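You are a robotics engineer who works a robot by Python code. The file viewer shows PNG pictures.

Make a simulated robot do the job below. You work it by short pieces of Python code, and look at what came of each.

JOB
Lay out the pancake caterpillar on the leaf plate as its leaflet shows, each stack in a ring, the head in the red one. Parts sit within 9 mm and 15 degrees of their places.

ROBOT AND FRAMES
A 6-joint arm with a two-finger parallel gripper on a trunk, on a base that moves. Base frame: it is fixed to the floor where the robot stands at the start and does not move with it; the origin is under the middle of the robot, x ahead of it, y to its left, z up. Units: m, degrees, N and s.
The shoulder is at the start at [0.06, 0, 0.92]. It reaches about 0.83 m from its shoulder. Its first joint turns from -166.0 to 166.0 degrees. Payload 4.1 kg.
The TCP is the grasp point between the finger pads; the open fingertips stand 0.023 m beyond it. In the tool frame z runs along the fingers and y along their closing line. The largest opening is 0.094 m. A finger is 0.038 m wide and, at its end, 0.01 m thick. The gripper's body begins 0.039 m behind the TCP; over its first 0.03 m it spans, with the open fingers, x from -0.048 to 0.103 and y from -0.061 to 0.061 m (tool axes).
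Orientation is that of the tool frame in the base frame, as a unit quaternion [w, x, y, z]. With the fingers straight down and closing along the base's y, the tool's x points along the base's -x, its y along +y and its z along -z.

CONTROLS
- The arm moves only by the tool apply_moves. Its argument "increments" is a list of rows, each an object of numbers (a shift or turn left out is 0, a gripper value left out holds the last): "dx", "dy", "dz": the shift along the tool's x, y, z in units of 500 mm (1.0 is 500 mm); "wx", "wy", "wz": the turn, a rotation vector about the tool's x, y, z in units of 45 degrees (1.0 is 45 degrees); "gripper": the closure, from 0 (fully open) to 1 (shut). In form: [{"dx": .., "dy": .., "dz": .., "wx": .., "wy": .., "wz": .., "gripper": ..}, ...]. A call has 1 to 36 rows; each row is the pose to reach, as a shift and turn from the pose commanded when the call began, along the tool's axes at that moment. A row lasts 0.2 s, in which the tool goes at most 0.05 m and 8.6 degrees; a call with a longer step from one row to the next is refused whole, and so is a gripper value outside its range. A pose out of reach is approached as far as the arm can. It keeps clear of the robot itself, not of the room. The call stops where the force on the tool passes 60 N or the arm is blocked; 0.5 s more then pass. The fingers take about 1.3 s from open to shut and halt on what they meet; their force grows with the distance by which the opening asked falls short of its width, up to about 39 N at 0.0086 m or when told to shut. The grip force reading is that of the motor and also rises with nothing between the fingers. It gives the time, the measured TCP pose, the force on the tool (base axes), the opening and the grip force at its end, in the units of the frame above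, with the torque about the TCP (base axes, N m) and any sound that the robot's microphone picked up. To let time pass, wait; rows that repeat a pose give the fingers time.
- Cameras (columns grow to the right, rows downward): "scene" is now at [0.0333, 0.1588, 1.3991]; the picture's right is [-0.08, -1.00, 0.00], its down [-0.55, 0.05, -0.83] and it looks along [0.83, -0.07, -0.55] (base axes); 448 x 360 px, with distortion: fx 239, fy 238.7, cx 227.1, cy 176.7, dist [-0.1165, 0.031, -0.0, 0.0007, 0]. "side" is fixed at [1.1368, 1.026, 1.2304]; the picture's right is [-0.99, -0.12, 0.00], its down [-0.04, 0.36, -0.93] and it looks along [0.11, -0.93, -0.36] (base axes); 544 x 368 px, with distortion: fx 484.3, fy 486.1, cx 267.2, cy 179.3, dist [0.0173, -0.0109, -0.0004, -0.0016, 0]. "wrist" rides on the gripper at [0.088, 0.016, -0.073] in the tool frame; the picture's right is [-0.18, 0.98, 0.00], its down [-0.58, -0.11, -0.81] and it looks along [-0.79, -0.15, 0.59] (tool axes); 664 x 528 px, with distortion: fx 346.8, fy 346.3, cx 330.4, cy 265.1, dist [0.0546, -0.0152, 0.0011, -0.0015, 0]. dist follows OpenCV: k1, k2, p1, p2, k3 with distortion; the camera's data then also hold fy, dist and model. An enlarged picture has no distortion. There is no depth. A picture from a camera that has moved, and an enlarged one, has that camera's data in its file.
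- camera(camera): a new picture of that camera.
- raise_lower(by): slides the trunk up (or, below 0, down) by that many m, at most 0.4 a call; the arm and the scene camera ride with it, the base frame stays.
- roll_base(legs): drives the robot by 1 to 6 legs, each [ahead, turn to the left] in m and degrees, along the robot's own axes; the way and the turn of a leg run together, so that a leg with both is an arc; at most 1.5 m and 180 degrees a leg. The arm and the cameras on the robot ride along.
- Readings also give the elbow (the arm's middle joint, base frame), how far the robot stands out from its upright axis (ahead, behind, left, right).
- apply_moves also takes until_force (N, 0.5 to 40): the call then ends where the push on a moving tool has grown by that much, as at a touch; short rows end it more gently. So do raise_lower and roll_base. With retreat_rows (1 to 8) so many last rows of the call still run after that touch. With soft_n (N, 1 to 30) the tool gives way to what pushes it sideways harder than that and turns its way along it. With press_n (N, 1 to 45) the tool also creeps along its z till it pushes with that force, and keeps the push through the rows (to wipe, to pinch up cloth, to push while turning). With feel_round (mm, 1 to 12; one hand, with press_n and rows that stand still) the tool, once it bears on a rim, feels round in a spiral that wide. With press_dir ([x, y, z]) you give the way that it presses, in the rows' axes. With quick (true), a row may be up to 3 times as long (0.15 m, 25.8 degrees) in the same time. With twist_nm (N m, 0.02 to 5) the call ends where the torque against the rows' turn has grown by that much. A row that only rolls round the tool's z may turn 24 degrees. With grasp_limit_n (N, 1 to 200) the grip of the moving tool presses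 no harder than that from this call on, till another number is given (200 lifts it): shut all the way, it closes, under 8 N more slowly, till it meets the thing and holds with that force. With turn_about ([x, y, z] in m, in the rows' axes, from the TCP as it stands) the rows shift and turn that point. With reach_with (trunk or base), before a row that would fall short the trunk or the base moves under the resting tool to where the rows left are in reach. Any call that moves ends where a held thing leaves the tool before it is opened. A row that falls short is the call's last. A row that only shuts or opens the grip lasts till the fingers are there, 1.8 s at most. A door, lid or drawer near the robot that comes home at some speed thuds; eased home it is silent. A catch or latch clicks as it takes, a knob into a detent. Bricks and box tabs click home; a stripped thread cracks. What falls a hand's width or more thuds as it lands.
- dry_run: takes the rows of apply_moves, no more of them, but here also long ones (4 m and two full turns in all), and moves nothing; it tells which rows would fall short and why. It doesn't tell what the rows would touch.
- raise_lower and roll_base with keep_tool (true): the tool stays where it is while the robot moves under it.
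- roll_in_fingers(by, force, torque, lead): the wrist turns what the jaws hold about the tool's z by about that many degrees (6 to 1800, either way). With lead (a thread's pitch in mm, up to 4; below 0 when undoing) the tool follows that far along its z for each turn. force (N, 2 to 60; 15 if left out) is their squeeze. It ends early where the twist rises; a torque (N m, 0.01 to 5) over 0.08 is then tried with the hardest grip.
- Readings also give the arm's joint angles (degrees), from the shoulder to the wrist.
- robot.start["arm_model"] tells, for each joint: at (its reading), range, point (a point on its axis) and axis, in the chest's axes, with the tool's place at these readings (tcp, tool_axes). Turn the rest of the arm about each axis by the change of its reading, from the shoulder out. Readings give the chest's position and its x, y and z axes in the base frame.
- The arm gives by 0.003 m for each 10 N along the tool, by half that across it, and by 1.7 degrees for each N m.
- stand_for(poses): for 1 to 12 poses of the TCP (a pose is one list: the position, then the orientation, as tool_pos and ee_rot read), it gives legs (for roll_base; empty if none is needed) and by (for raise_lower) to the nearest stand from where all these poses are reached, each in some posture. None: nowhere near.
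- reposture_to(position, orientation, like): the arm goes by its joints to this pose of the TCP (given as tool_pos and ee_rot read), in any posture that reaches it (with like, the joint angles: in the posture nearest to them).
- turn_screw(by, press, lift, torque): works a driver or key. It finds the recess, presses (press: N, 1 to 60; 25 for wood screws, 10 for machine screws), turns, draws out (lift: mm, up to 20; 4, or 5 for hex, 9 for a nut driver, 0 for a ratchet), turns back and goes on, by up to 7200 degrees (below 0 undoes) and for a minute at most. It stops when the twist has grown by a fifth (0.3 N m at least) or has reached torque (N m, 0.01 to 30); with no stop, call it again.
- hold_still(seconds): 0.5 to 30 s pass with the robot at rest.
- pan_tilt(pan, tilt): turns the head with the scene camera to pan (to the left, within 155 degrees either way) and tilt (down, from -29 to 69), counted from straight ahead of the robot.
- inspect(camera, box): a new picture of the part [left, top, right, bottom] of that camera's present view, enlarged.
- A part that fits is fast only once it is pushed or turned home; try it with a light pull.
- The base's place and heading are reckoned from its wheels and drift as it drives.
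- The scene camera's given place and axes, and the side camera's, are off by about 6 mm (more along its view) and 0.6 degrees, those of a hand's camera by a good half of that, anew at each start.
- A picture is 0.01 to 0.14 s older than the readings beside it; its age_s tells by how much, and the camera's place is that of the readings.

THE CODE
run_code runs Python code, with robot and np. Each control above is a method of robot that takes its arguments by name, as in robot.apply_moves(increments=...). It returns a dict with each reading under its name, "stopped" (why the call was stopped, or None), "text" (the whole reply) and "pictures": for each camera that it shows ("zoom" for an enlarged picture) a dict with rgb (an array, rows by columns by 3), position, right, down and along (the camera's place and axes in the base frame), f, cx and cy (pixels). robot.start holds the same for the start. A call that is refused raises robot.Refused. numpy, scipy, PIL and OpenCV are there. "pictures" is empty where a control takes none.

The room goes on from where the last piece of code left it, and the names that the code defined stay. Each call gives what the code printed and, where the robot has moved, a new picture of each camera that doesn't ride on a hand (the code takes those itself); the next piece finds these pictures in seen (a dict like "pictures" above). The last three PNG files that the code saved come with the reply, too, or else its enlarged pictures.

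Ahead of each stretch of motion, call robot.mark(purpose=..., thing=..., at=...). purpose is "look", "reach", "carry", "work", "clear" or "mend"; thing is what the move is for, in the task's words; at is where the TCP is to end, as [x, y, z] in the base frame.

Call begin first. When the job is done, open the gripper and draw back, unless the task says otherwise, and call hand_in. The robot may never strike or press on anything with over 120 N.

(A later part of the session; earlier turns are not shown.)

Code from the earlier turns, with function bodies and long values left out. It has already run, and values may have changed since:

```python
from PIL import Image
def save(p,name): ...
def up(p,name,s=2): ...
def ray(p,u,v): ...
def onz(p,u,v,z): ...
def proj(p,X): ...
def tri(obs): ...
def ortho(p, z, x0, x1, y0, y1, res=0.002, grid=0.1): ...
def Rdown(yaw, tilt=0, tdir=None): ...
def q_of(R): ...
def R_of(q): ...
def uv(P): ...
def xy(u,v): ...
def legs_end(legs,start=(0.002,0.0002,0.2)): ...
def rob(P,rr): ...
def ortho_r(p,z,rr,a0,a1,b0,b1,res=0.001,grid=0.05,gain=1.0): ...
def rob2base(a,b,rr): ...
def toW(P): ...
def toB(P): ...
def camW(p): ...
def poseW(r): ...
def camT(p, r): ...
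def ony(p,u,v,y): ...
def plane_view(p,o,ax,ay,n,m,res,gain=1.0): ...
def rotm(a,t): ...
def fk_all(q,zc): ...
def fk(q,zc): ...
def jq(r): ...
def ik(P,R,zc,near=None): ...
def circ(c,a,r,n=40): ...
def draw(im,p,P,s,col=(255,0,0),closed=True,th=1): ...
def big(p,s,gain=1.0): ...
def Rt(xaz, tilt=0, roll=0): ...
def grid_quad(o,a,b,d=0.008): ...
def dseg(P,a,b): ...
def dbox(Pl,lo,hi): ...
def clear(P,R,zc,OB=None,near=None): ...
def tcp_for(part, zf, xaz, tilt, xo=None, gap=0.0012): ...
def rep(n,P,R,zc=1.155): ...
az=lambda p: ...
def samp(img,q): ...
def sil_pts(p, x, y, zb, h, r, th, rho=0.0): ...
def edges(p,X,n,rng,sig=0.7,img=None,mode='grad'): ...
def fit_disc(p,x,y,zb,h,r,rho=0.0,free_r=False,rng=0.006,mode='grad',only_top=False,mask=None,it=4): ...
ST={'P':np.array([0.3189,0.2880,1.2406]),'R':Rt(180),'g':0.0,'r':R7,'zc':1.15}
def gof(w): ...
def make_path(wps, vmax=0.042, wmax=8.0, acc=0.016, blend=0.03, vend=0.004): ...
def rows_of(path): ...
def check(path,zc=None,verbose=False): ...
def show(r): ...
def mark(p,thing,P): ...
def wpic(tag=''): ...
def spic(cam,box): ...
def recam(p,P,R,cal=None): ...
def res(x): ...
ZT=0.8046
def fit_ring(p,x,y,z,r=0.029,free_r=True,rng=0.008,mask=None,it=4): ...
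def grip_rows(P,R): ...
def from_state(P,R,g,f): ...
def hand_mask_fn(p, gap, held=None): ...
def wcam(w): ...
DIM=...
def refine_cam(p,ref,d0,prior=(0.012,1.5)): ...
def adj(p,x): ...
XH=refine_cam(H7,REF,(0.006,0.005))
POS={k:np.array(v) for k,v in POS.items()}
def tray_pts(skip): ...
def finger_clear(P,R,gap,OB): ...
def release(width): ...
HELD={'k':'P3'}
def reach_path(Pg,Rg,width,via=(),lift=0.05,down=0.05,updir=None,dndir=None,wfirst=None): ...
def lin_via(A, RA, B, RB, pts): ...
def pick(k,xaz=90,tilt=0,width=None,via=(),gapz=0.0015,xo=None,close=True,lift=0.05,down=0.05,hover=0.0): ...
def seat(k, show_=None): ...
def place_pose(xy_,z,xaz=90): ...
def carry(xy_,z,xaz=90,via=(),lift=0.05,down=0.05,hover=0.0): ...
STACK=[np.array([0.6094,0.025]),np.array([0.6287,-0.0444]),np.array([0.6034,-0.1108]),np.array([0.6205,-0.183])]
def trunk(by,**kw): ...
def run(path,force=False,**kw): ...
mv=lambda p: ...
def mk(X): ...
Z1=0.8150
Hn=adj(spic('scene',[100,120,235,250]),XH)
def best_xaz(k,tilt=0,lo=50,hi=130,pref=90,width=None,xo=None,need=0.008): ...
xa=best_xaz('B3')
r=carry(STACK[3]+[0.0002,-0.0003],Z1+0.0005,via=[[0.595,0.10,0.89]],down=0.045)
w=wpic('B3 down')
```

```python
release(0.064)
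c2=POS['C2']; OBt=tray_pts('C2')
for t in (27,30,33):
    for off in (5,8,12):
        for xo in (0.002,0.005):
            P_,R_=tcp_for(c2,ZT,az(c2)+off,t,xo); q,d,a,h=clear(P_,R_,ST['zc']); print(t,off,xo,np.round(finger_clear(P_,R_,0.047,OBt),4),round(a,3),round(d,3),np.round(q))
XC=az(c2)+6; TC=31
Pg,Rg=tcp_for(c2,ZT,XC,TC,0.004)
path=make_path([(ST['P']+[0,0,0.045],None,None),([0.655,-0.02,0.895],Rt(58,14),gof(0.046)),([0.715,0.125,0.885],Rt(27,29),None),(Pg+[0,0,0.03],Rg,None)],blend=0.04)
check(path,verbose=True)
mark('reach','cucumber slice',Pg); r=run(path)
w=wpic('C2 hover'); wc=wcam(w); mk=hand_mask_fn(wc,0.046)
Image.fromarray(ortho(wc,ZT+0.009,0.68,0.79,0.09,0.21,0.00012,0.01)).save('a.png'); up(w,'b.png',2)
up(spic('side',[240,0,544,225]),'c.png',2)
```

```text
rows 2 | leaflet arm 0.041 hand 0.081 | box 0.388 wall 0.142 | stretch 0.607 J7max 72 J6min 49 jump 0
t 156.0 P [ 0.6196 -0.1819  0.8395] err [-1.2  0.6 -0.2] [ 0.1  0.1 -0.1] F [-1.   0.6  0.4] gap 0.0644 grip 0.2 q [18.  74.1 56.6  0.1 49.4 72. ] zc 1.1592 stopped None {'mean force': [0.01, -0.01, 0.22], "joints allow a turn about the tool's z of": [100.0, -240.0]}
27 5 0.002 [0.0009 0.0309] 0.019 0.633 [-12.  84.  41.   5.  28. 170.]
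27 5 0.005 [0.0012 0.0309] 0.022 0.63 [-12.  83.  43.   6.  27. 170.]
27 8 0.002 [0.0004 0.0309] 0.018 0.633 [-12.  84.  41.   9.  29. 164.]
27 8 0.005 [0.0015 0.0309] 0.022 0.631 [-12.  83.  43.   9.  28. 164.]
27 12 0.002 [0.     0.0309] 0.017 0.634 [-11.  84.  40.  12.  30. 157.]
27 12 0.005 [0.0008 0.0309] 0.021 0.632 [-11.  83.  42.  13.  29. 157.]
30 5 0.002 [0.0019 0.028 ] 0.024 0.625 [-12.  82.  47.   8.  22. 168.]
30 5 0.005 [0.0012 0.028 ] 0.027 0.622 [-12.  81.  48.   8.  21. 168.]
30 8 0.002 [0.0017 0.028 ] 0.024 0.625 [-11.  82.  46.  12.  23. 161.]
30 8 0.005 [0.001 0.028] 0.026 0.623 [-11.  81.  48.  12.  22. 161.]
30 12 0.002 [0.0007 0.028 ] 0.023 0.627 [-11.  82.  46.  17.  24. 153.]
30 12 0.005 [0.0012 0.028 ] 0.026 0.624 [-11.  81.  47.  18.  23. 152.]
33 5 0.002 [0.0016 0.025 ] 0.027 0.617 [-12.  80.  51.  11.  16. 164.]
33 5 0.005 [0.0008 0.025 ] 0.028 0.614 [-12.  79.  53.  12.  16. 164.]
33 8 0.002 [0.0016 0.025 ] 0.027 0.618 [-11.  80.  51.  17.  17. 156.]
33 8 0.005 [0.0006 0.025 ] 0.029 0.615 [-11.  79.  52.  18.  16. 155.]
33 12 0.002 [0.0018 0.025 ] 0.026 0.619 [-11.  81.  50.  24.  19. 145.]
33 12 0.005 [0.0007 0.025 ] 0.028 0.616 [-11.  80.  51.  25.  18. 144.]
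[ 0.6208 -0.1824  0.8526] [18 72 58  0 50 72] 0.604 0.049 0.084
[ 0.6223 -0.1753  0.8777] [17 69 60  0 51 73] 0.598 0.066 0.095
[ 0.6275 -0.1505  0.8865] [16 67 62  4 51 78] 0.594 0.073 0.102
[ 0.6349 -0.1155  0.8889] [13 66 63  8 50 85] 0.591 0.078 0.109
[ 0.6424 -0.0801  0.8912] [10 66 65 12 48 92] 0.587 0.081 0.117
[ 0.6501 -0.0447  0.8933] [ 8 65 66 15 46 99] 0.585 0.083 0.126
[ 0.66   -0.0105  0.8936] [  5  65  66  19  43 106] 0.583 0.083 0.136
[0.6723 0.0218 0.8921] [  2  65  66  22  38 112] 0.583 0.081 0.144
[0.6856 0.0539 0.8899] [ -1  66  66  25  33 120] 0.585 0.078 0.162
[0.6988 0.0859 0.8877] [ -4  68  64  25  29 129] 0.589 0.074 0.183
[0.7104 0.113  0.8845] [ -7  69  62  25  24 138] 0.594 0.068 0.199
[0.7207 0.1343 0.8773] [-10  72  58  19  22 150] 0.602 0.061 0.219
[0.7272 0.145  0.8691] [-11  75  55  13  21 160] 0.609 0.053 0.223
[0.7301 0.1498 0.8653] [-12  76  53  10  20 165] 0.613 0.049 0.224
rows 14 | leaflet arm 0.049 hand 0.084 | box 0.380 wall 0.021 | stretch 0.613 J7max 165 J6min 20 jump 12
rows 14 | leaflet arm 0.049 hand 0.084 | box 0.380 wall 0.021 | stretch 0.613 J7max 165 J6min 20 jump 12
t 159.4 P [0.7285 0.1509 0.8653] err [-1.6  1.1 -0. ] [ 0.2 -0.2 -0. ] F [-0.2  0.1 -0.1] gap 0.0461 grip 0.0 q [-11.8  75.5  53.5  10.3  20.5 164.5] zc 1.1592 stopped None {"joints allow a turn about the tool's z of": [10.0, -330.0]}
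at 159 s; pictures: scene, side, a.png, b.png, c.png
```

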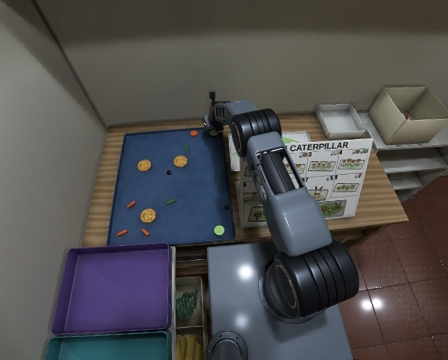

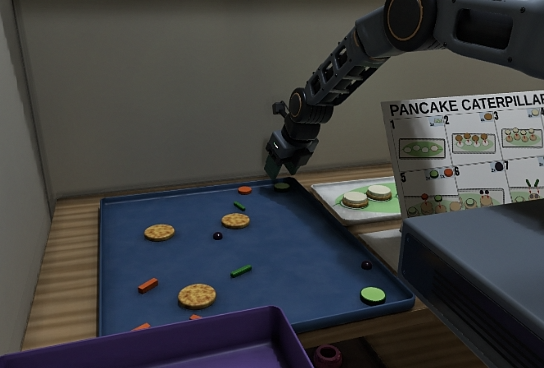

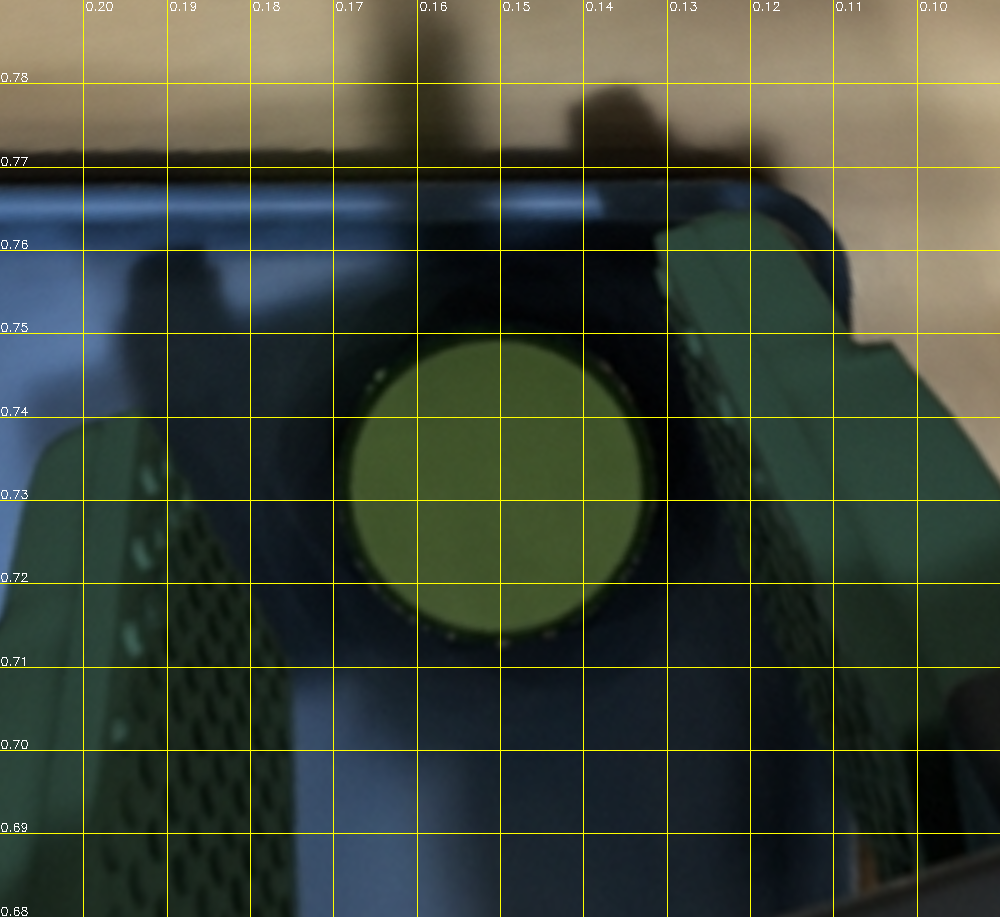

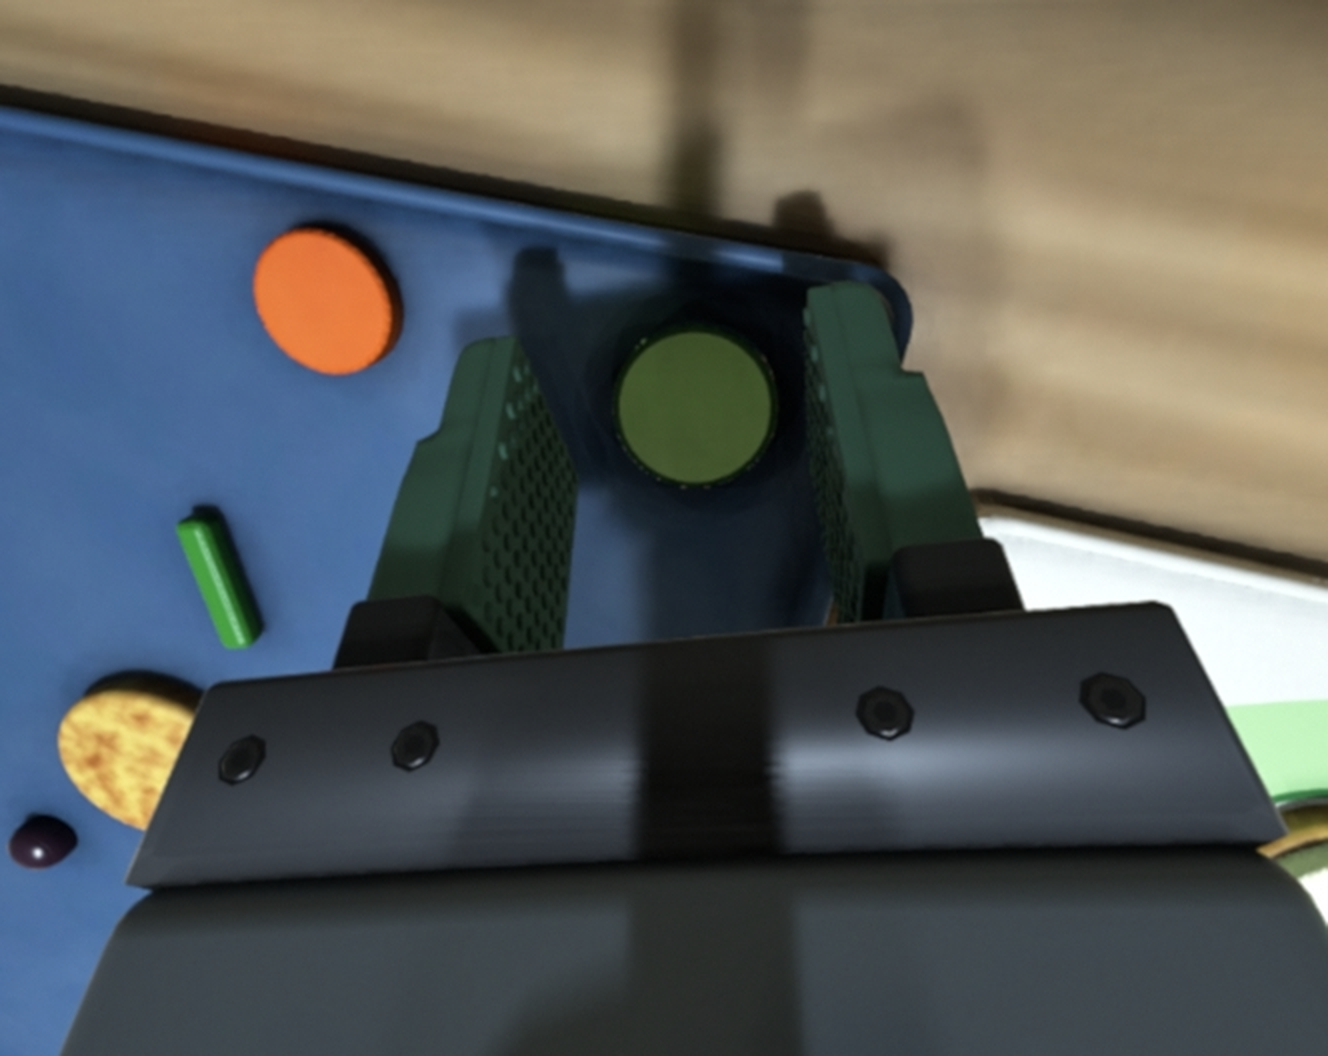

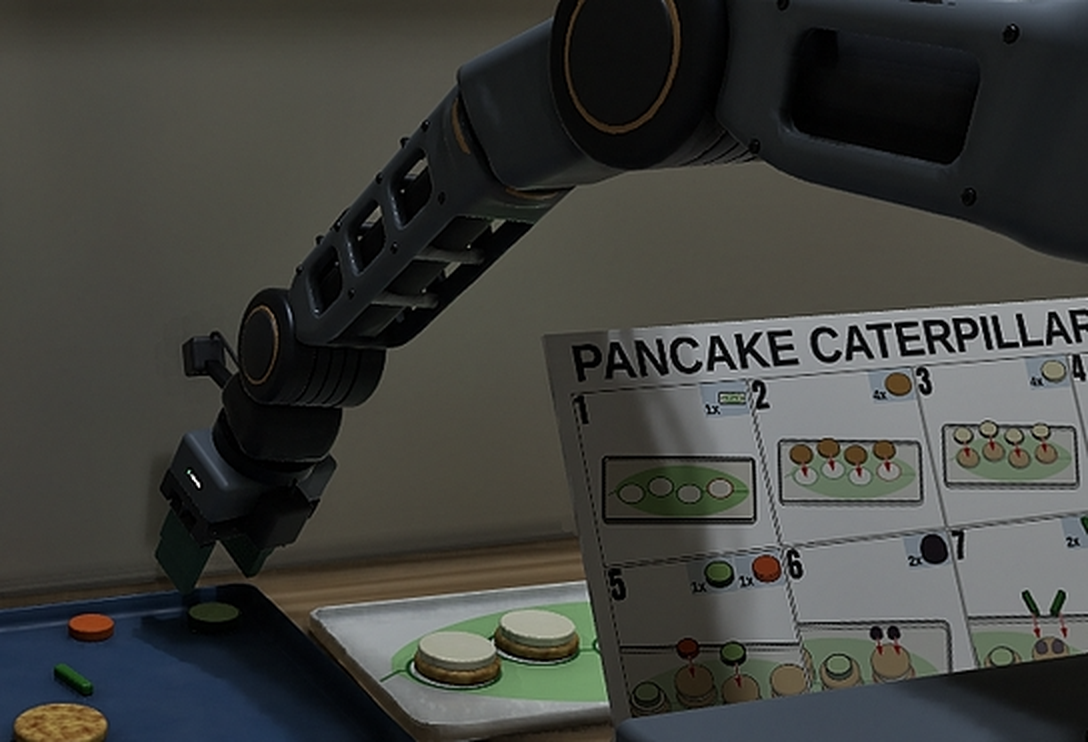

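```python
DIM['C']=(0.010,0.0185,0.0005)
POS['C2']=np.array([0.7315,0.1505]); TRAYO=np.array([-0.0215,-0.0248]); OBt=tray_pts('C2')
print('K',fit_disc(wc,*POS['K'],ZT,0.008,0.015,0.0005,True,0.006,'blue'))
lat=np.array([-np.sin(np.radians(XC)),np.cos(np.radians(XC))])
Pg,Rg=tcp_for(POS['C2']+0.0015*lat,ZT,XC,TC,0.003,0.0012); print(finger_clear(Pg,Rg,0.046,OBt))
path=make_path([(Pg+[0,0,0.018],Rg),(Pg,Rg)],blend=0.006,vmax=0.012,vend=0.002)
mark('reach','cucumber slice',Pg); r=run(path,until_force=3)
if not r['stopped']:
    r=run([(Pg,Rg,1.0)]*2,grasp_limit_n=8); HELD.update(k='C2',tilt=TC)
w=wpic('C2 gripped'); wc=wcam(w); Image.fromarray(ortho(wc,ZT+0.010,0.68,0.79,0.09,0.21,0.00012,0.01)).save('a.png')
def fit_flesh(wc,p,z,gap): # light green cut face of the cucumber
    return fit_disc(wc,p[0],p[1],z-1e-4,1e-4,0.0168,0.0,True,0.004,mask=hand_mask_fn(wc,gap))
for h in (0.008,0.010): print(h,fit_flesh(wc,POS['C2'],ZT+h,0.037))
up(spic('side',[255,150,325,205]),'c.png',2)
```

```text
K [0.7389 0.2395 0.0143 0.6444]
(np.float64(0.003780312992958563), np.float64(0.027012547890822844))
rows 3 | leaflet arm 0.025 hand 0.215 | box 0.359 wall 0.018 | stretch 0.623 J7max 165 J6min 21 jump 3
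t 161.0 P [0.7319 0.1528 0.8346] err [-0.5  0.4 -0.7] [ 0.2 -0.2 -0. ] F [-0.3 -0.4  0.1] gap 0.0461 grip 0.0 q [-11.9  81.1  47.9  10.1  20.6 164.9] zc 1.1592 stopped None {"joints allow a turn about the tool's z of": [10.0, -340.0]}
rows 2 | leaflet arm 0.025 hand 0.215 | box 0.359 wall 0.018 | stretch 0.623 J7max 165 J6min 21 jump 0
t 162.3 P [0.7319 0.153  0.835 ] err [-0.5  0.6 -0.3] [ 0.1 -0.1 -0. ] F [ 0.1 -0.3  0.1] gap 0.0367 grip 9.8 q [-12.   81.1  47.9  10.   20.6 165. ] zc 1.1592 stopped None {'mean force': [-0.13, -0.2, -0.12], "joints allow a turn about the tool's z of": [10.0, -340.0]}
0.008 [0.7306 0.1523 0.0176 0.6556]
0.01 [0.7313 0.1523 0.0173 0.6556]
at 162 s; pictures: scene, side, a.png, c.png
```

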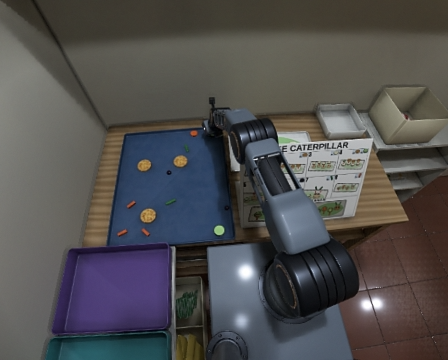

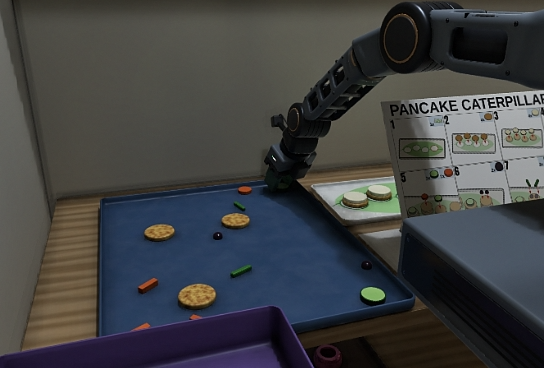

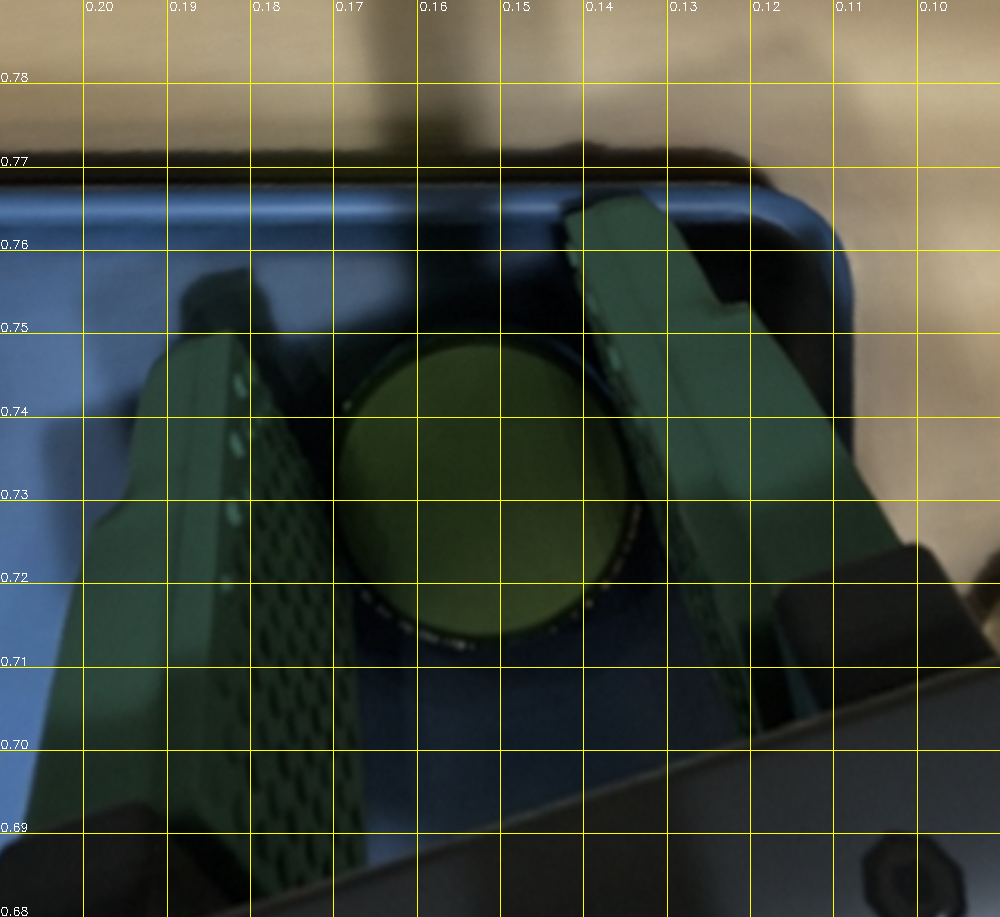

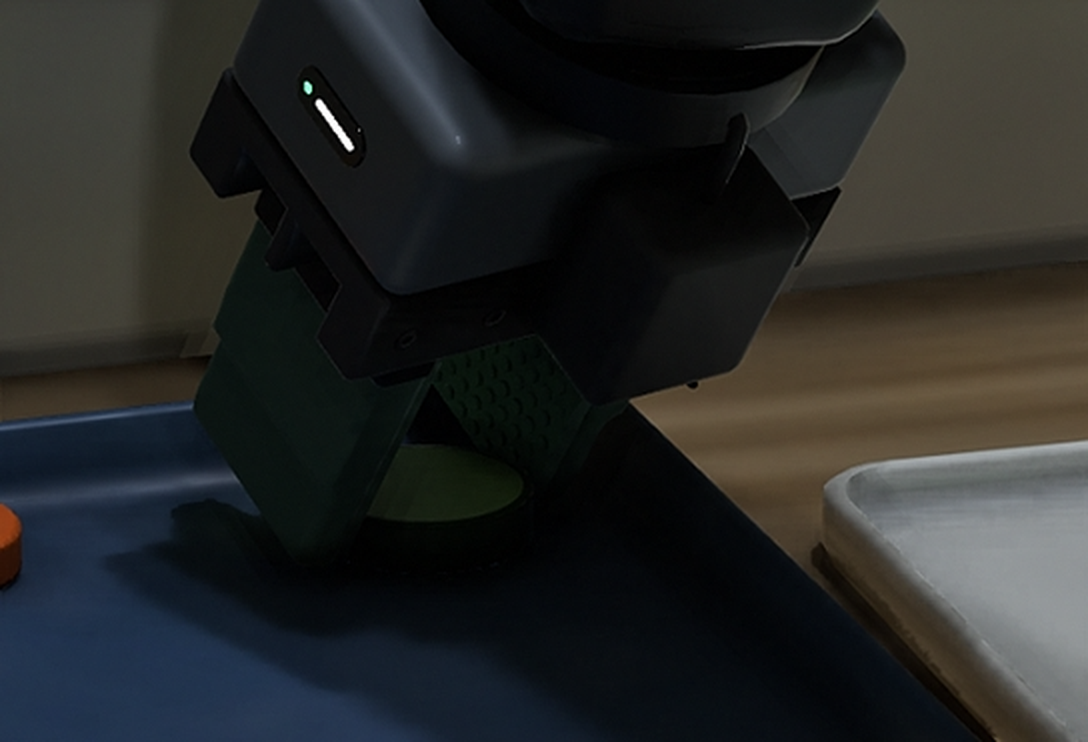

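```python
DIM['C']=(0.010,0.019,0.0005); POS['K']=np.array([0.7389,0.2385])
HELD['c']=ST['R'].T@(np.array([0.7313,0.1523,ZT])-ST['P'])
Z2=Z1+0.0075
Pp,Rp=place_pose(STACK[0]+[0,0.0005],Z2,90)
path=make_path([(ST['P']+[0,0,0.05],None,None),([0.675,0.095,0.90],Rt(58,TC),None),(Pp+[0,0,0.035],Rp,None),(Pp+[0,0,0.005],Rp,None)],blend=0.03,vend=0.003)
check(path,verbose=True)
mark('carry','cucumber slice',Pp); r=run(path)
def touch(Pp,Rp,top=0.004,f=2.5):
    r=run([(Pp+[0,0,dz],Rp,ST['g']) for dz in np.arange(top,-0.0035,-0.001)],until_force=f)
    print('touch offset',(ST['P']-Pp)[2],(poseW(r)[0]-Pp)[2],(fk(jq(r),ST['zc'])[0]-Pp)[2]); return r
r=touch(Pp,Rp); POS.pop('C2')
w=wpic('C2 down'); up(w,'a.png',2); up(spic('side',[320,160,410,225]),'b.png',2)
```

```text
[0.7324 0.1524 0.8483] [-12  79  50  10  21 165] 0.620 0.036 0.220
[0.7299 0.1499 0.8752] [-12  74  54  10  21 165] 0.610 0.055 0.227
[0.7217 0.1417 0.886 ] [-10  71  59  21  21 147] 0.600 0.064 0.217
[0.7122 0.1322 0.8905] [ -8  69  62  32  23 129] 0.593 0.069 0.199
[0.7011 0.1211 0.8933] [ -6  67  65  40  27 113] 0.586 0.071 0.184
[0.6901 0.11   0.896 ] [ -4  66  67  44  31 101] 0.581 0.073 0.173
[0.679  0.0988 0.8975] [-2 65 68 45 35 92] 0.578 0.074 0.158
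[0.665  0.0845 0.8976] [ 0 65 70 46 40 83] 0.574 0.073 0.144
[0.6494 0.0682 0.8954] [ 2 64 71 45 44 75] 0.570 0.071 0.126
[0.6339 0.0519 0.8926] [ 4 64 72 43 48 67] 0.568 0.068 0.114
[0.6206 0.038  0.8891] [ 5 65 72 41 52 61] 0.568 0.065 0.100
[0.6127 0.0297 0.883 ] [ 6 66 71 39 54 57] 0.570 0.061 0.088
[0.6097 0.0266 0.8661] [ 7 67 71 40 53 56] 0.571 0.052 0.078
[0.6097 0.0266 0.8582] [ 7 69 70 40 53 55] 0.573 0.047 0.075
rows 14 | leaflet arm 0.036 hand 0.075 | box 0.367 wall 0.018 | stretch 0.620 J7max 165 J6min 21 jump 19
rows 14 | leaflet arm 0.036 hand 0.075 | box 0.367 wall 0.018 | stretch 0.620 J7max 165 J6min 21 jump 19
t 165.5 P [0.6084 0.0273 0.8584] err [-1.2  0.7  0.2] [0.2 0.2 0.3] F [0.2 0.2 0.2] gap 0.0367 grip 10.2 q [ 6.6 68.6 70.1 40.  53.1 55.6] zc 1.1592 stopped None {"joints allow a turn about the tool's z of": [110.0, -220.0]}
rows 8 | leaflet arm 0.043 hand 0.072 | box 0.388 wall 0.153 | stretch 0.575 J7max 55 J6min 53 jump 0
stopped in row 8: the force on the tool changed by as much as was asked; the commanded pose now lies on the row's line, as far along as the tool got
t 167.6 P [0.6072 0.0265 0.8531] err [-2.5 -0.1  0. ] [0.2 0.1 0.3] F [ 1.3 -0.3 -0.1] gap 0.0367 grip 10.2 q [ 6.7 69.3 69.7 40.1 52.8 55.4] zc 1.1592 stopped stopped in row 8: the force on the tool changed by as much as was asked; the commanded pose now lies on the row's line, as far along as the tool got {"joints allow a turn about the tool's z of": [110.0, -220.0], 'stopped in row 8': "the force on the tool changed by as much as was asked; the commanded pose now lies on the row's line, as far along as the tool got"}
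touch offset -0.00010057133943963681 -0.00010057133943963681 0.000537526606864569
at 168 s; pictures: scene, side, a.png, b.png
```

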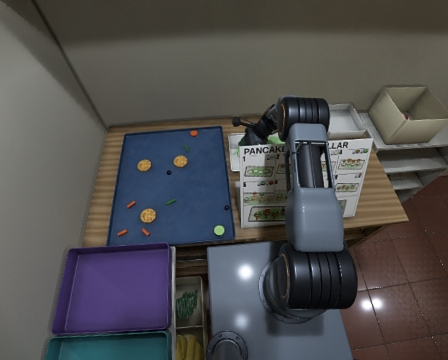

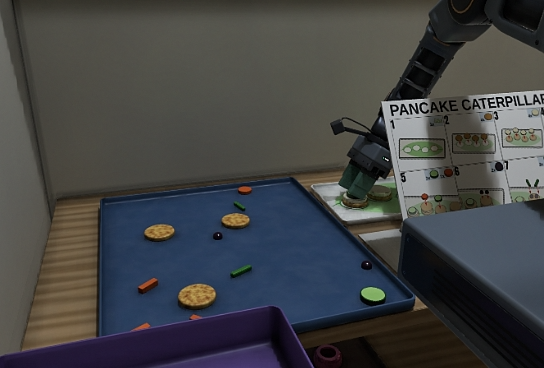

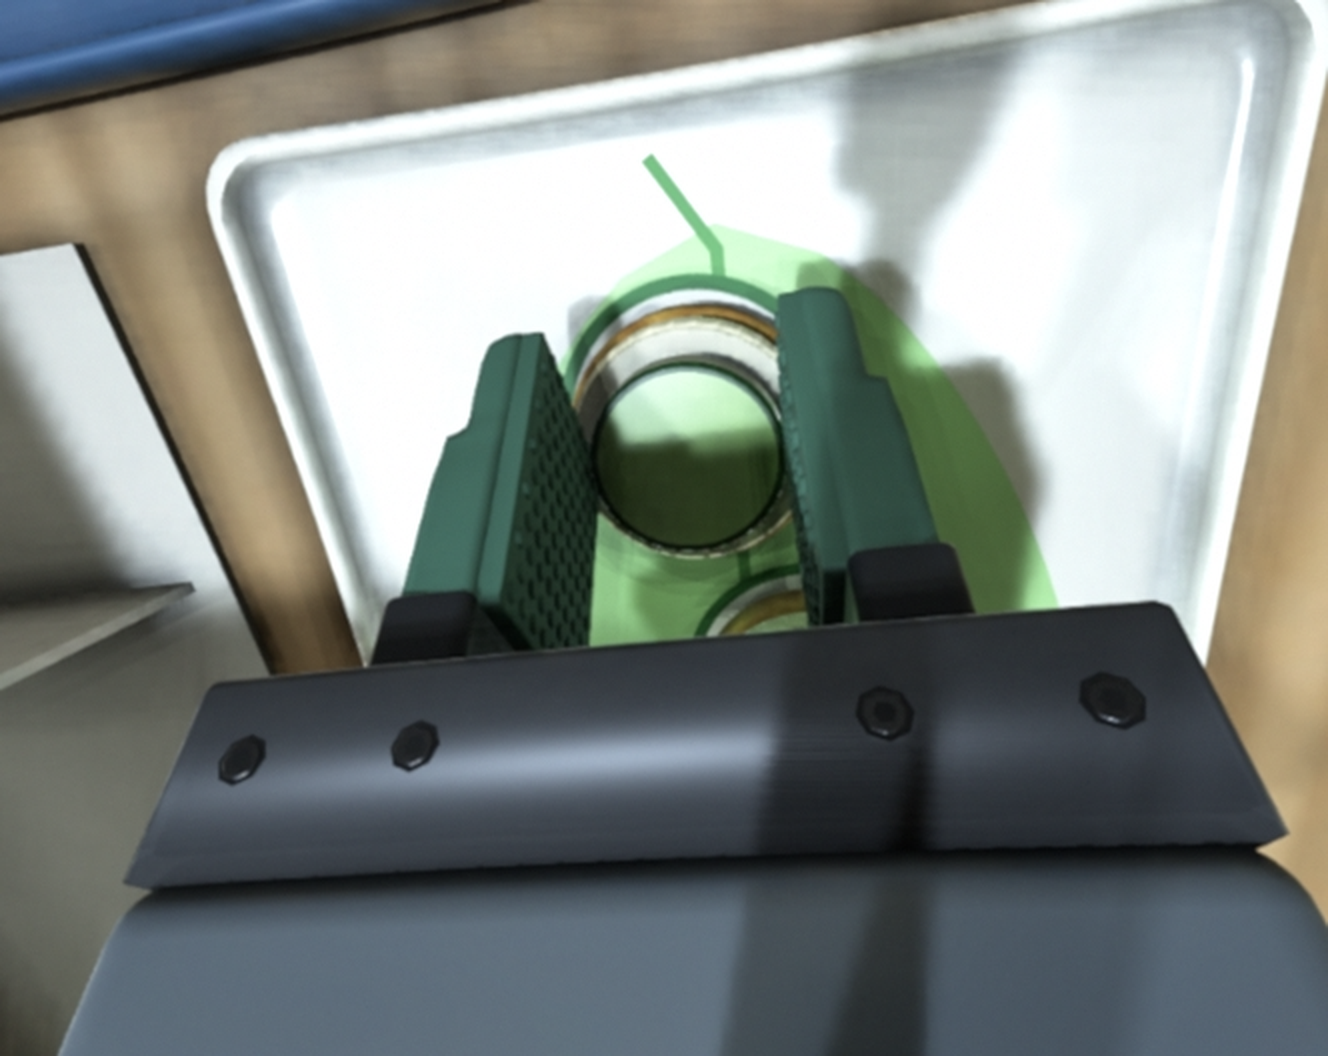

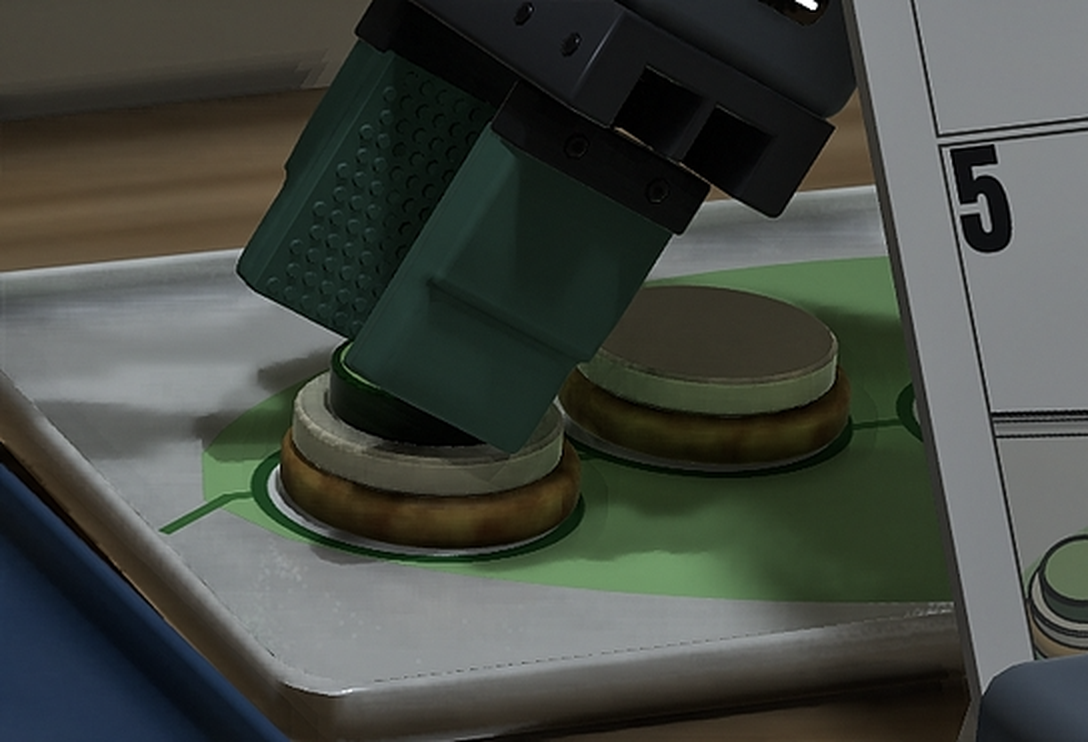

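```python
Z2=0.8228
release(0.050)
p=POS['P7']; xa=az(p)+14
r=pick('P7',xa,25,via=[[0.605,0.15,0.90]],gapz=0.0015,xo=0.005,lift=0.04)
f=seat('P7','a.png')
assert 0.05<r['finger_gap']<0.058
r=carry(STACK[1]+[0,0.0005],Z2+0.0003,via=[[0.605,0.14,0.905]],down=0.045,lift=0.055)
w=wpic('P7 down'); up(w,'b.png',2); up(spic('side',[320,160,410,225]),'c.png',2)
```

```text
rows 2 | leaflet arm 0.045 hand 0.073 | box 0.388 wall 0.153 | stretch 0.575 J7max 55 J6min 53 jump 0
t 168.6 P [0.6072 0.0265 0.853 ] err [-2.5 -0.  -0.1] [0.2 0.1 0.3] F [-0.1  1.2  0.2] gap 0.0494 grip 0.1 q [ 6.7 69.3 69.7 40.1 52.8 55.4] zc 1.1592 stopped None {'mean force': [-0.34, -0.16, 0.4], "joints allow a turn about the tool's z of": [110.0, -220.0]}
P7 finger/body room [0.0517 0.0527]
rows 18 | leaflet arm 0.051 hand 0.078 | box 0.243 wall 0.128 | stretch 0.638 J7max 156 J6min 28 jump 15
t 174.0 P [0.5848 0.4466 0.8347] err [-0.7  0.9 -0.3] [-0.1 -0.  -0. ] F [0.3 0.3 0.9] gap 0.0548 grip 8.1 q [-38.7  85.5  37.1  11.7  34.  156. ] zc 1.1592 stopped None {'mean force': [0.1, 0.08, 0.25], "joints allow a turn about the tool's z of": [10.0, -330.0]}
seat P7 [0.5826 0.442  0.0275 0.5111] moved [-1.4 -1.7] tool [-17.1  -0.1  25.6]
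rows 19 | leaflet arm 0.049 hand 0.090 | box 0.246 wall 0.128 | stretch 0.635 J7max 156 J6min 29 jump 13
t 177.9 P [ 0.6291 -0.0394  0.8525] err [ 0.2 -0.1 -1. ] [0.3 0.  0.1] F [0.8 0.3 1.7] gap 0.0548 grip 8.0 q [11.3 72.8 59.9 29.7 56.5 60.2] zc 1.1592 stopped None {'mean force': [0.13, -0.33, 1.4], "joints allow a turn about the tool's z of": [110.0, -230.0]}
at 178 s; pictures: scene, side, a.png, b.png, c.png
```

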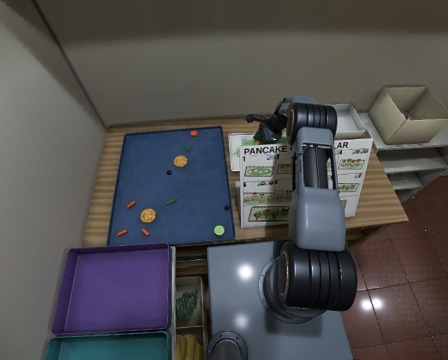

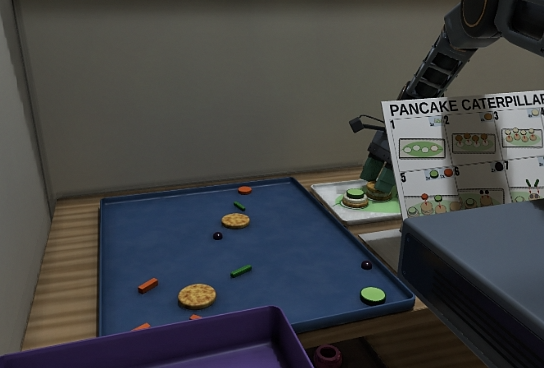

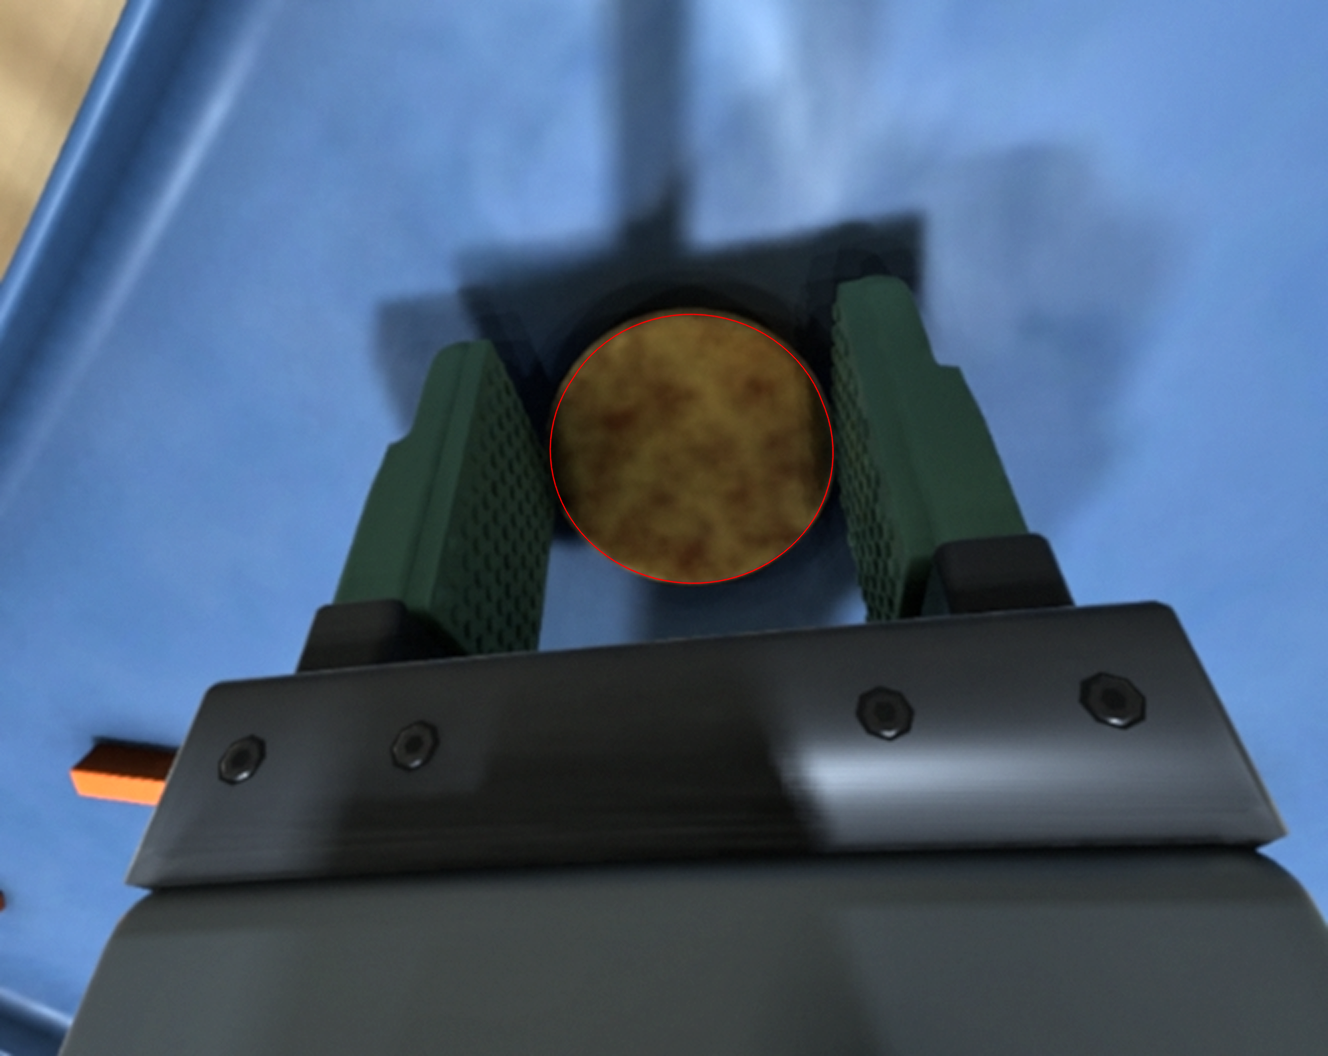

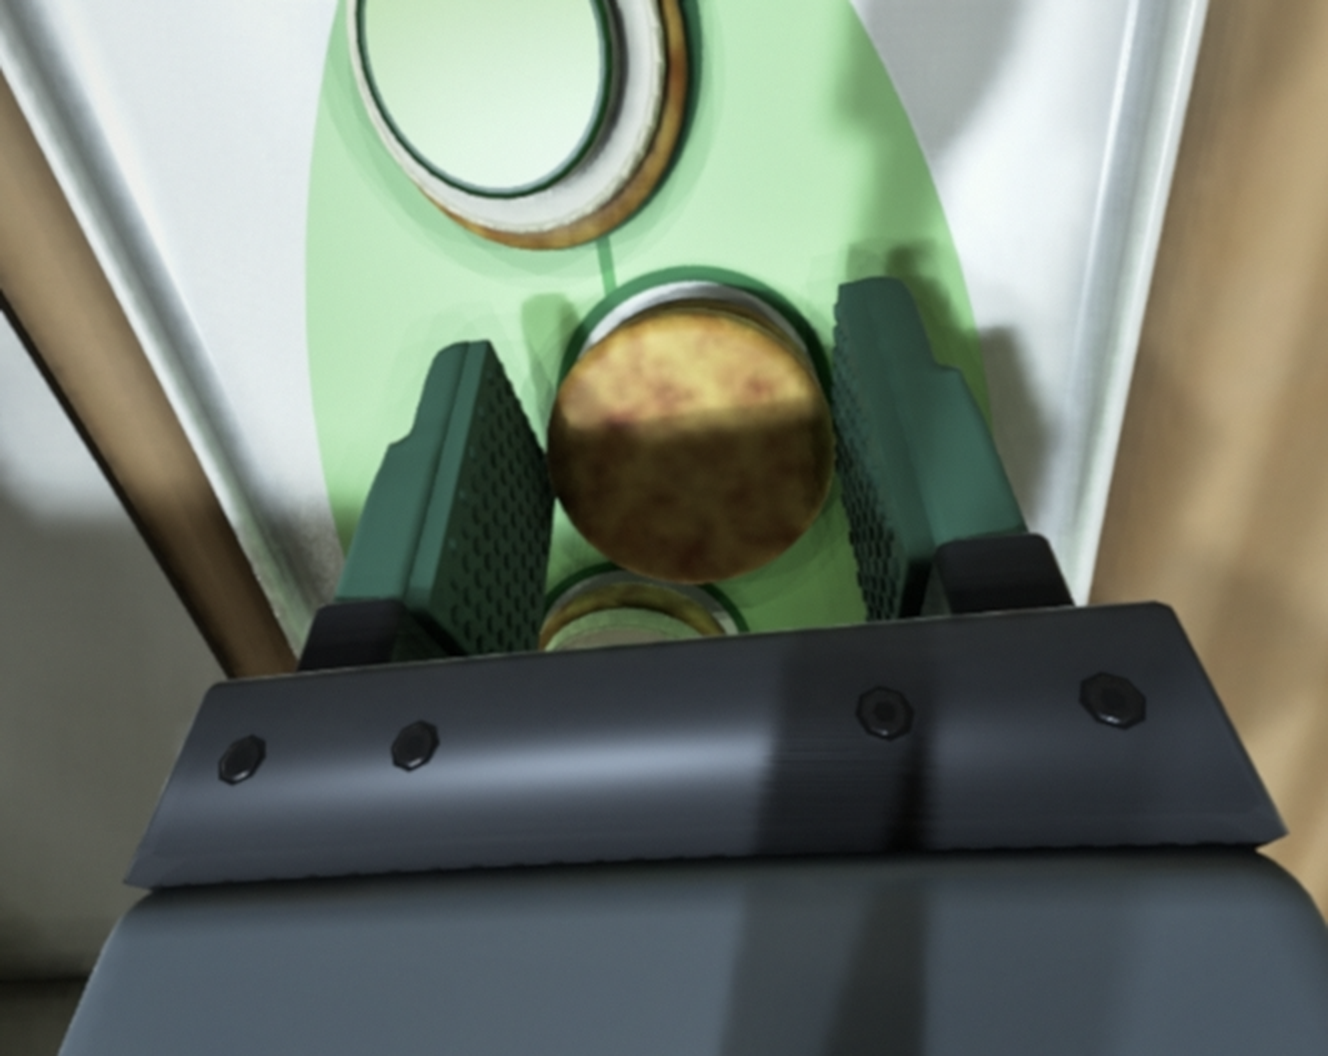

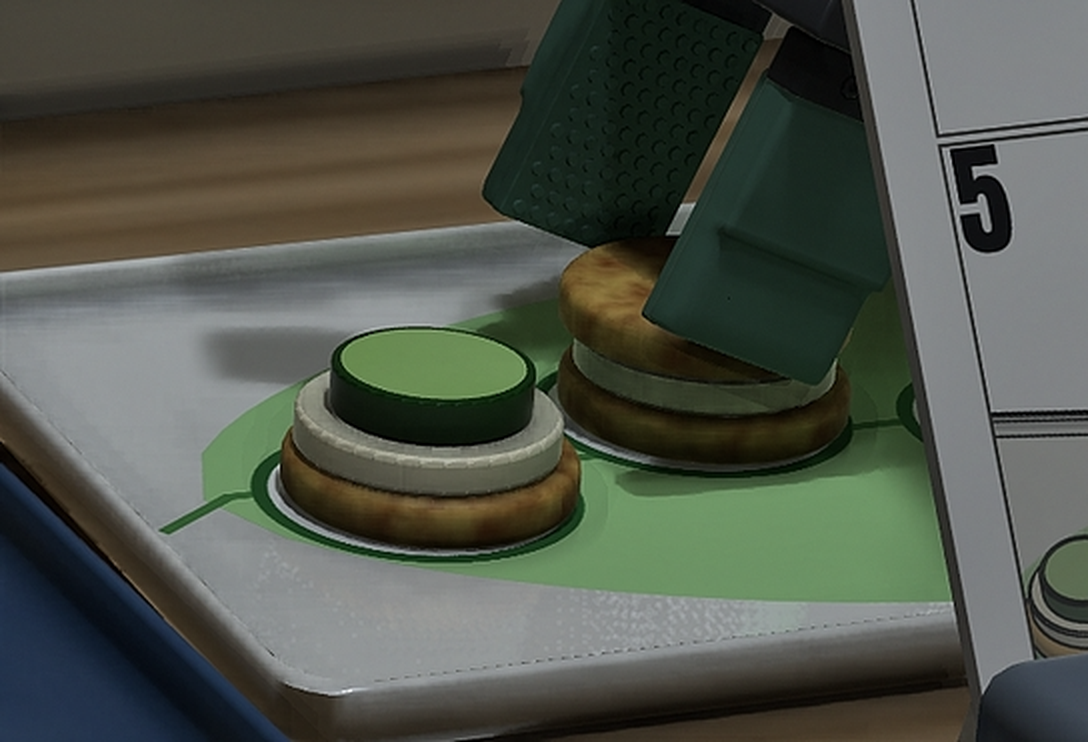

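```python
Z2=0.8231
release(0.068)
xa=best_xaz('P5')
r=pick('P5',xa,via=[[0.61,0.10,0.905]],lift=0.045)
f=seat('P5')
assert 0.05<r['finger_gap']<0.058
r=carry(STACK[2]+[0.0007,0.0007],Z2+0.0003,via=[[0.60,0.10,0.905]],down=0.045,lift=0.055)
w=wpic('P5 down'); up(w,'b.png',2); up(spic('side',[320,160,410,225]),'c.png',2)
```

```text
rows 2 | leaflet arm 0.049 hand 0.090 | box 0.388 wall 0.134 | stretch 0.598 J7max 60 J6min 56 jump 0
t 178.9 P [ 0.6289 -0.0394  0.8524] err [ 0.1 -0.2 -1.1] [ 0.3 -0.1  0.1] F [0.  0.5 0.6] gap 0.0681 grip 0.0 q [11.3 72.8 60.  29.7 56.5 60.1] zc 1.1592 stopped None {'mean force': [-0.06, 0.06, 0.5], "joints allow a turn about the tool's z of": [110.0, -230.0]}
P5 xaz 94 [0.0089 0.094  0.2119 0.6258]
P5 finger/body room [0.0089 0.0505]
rows 16 | leaflet arm 0.056 hand 0.095 | box 0.278 wall 0.134 | stretch 0.626 J7max 115 J6min 45 jump 8
t 184.0 P [0.5913 0.2956 0.8296] err [1.  0.9 0.5] [-0.1 -0.1 -0.3] F [ 0.6 -0.1  0.3] gap 0.0552 grip 9.3 q [-29.2  80.2  46.   -0.1  53.9 115.1] zc 1.1592 stopped None {'mean force': [0.08, 0.05, 0.04], "joints allow a turn about the tool's z of": [50.0, -280.0]}
seat P5 [0.5902 0.2945 0.0275 0.4333] moved [-0.1 -0.2] tool [-0.2 -0.1 24.5]
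rows 17 | leaflet arm 0.051 hand 0.067 | box 0.279 wall 0.159 | stretch 0.623 J7max 115 J6min 42 jump 8
t 187.7 P [ 0.605  -0.1091  0.8471] err [ 0.8  0.7 -0.8] [ 0.4 -0.1 -0.1] F [ 0.6  0.3 -0.6] gap 0.0552 grip 9.2 q [11.2 66.7 70.7 -0.3 43.  78.9] zc 1.1592 stopped None {'mean force': [0.18, -0.05, -0.71], "joints allow a turn about the tool's z of": [90.0, -250.0]}
at 188 s; pictures: scene, side, b.png, c.png
```

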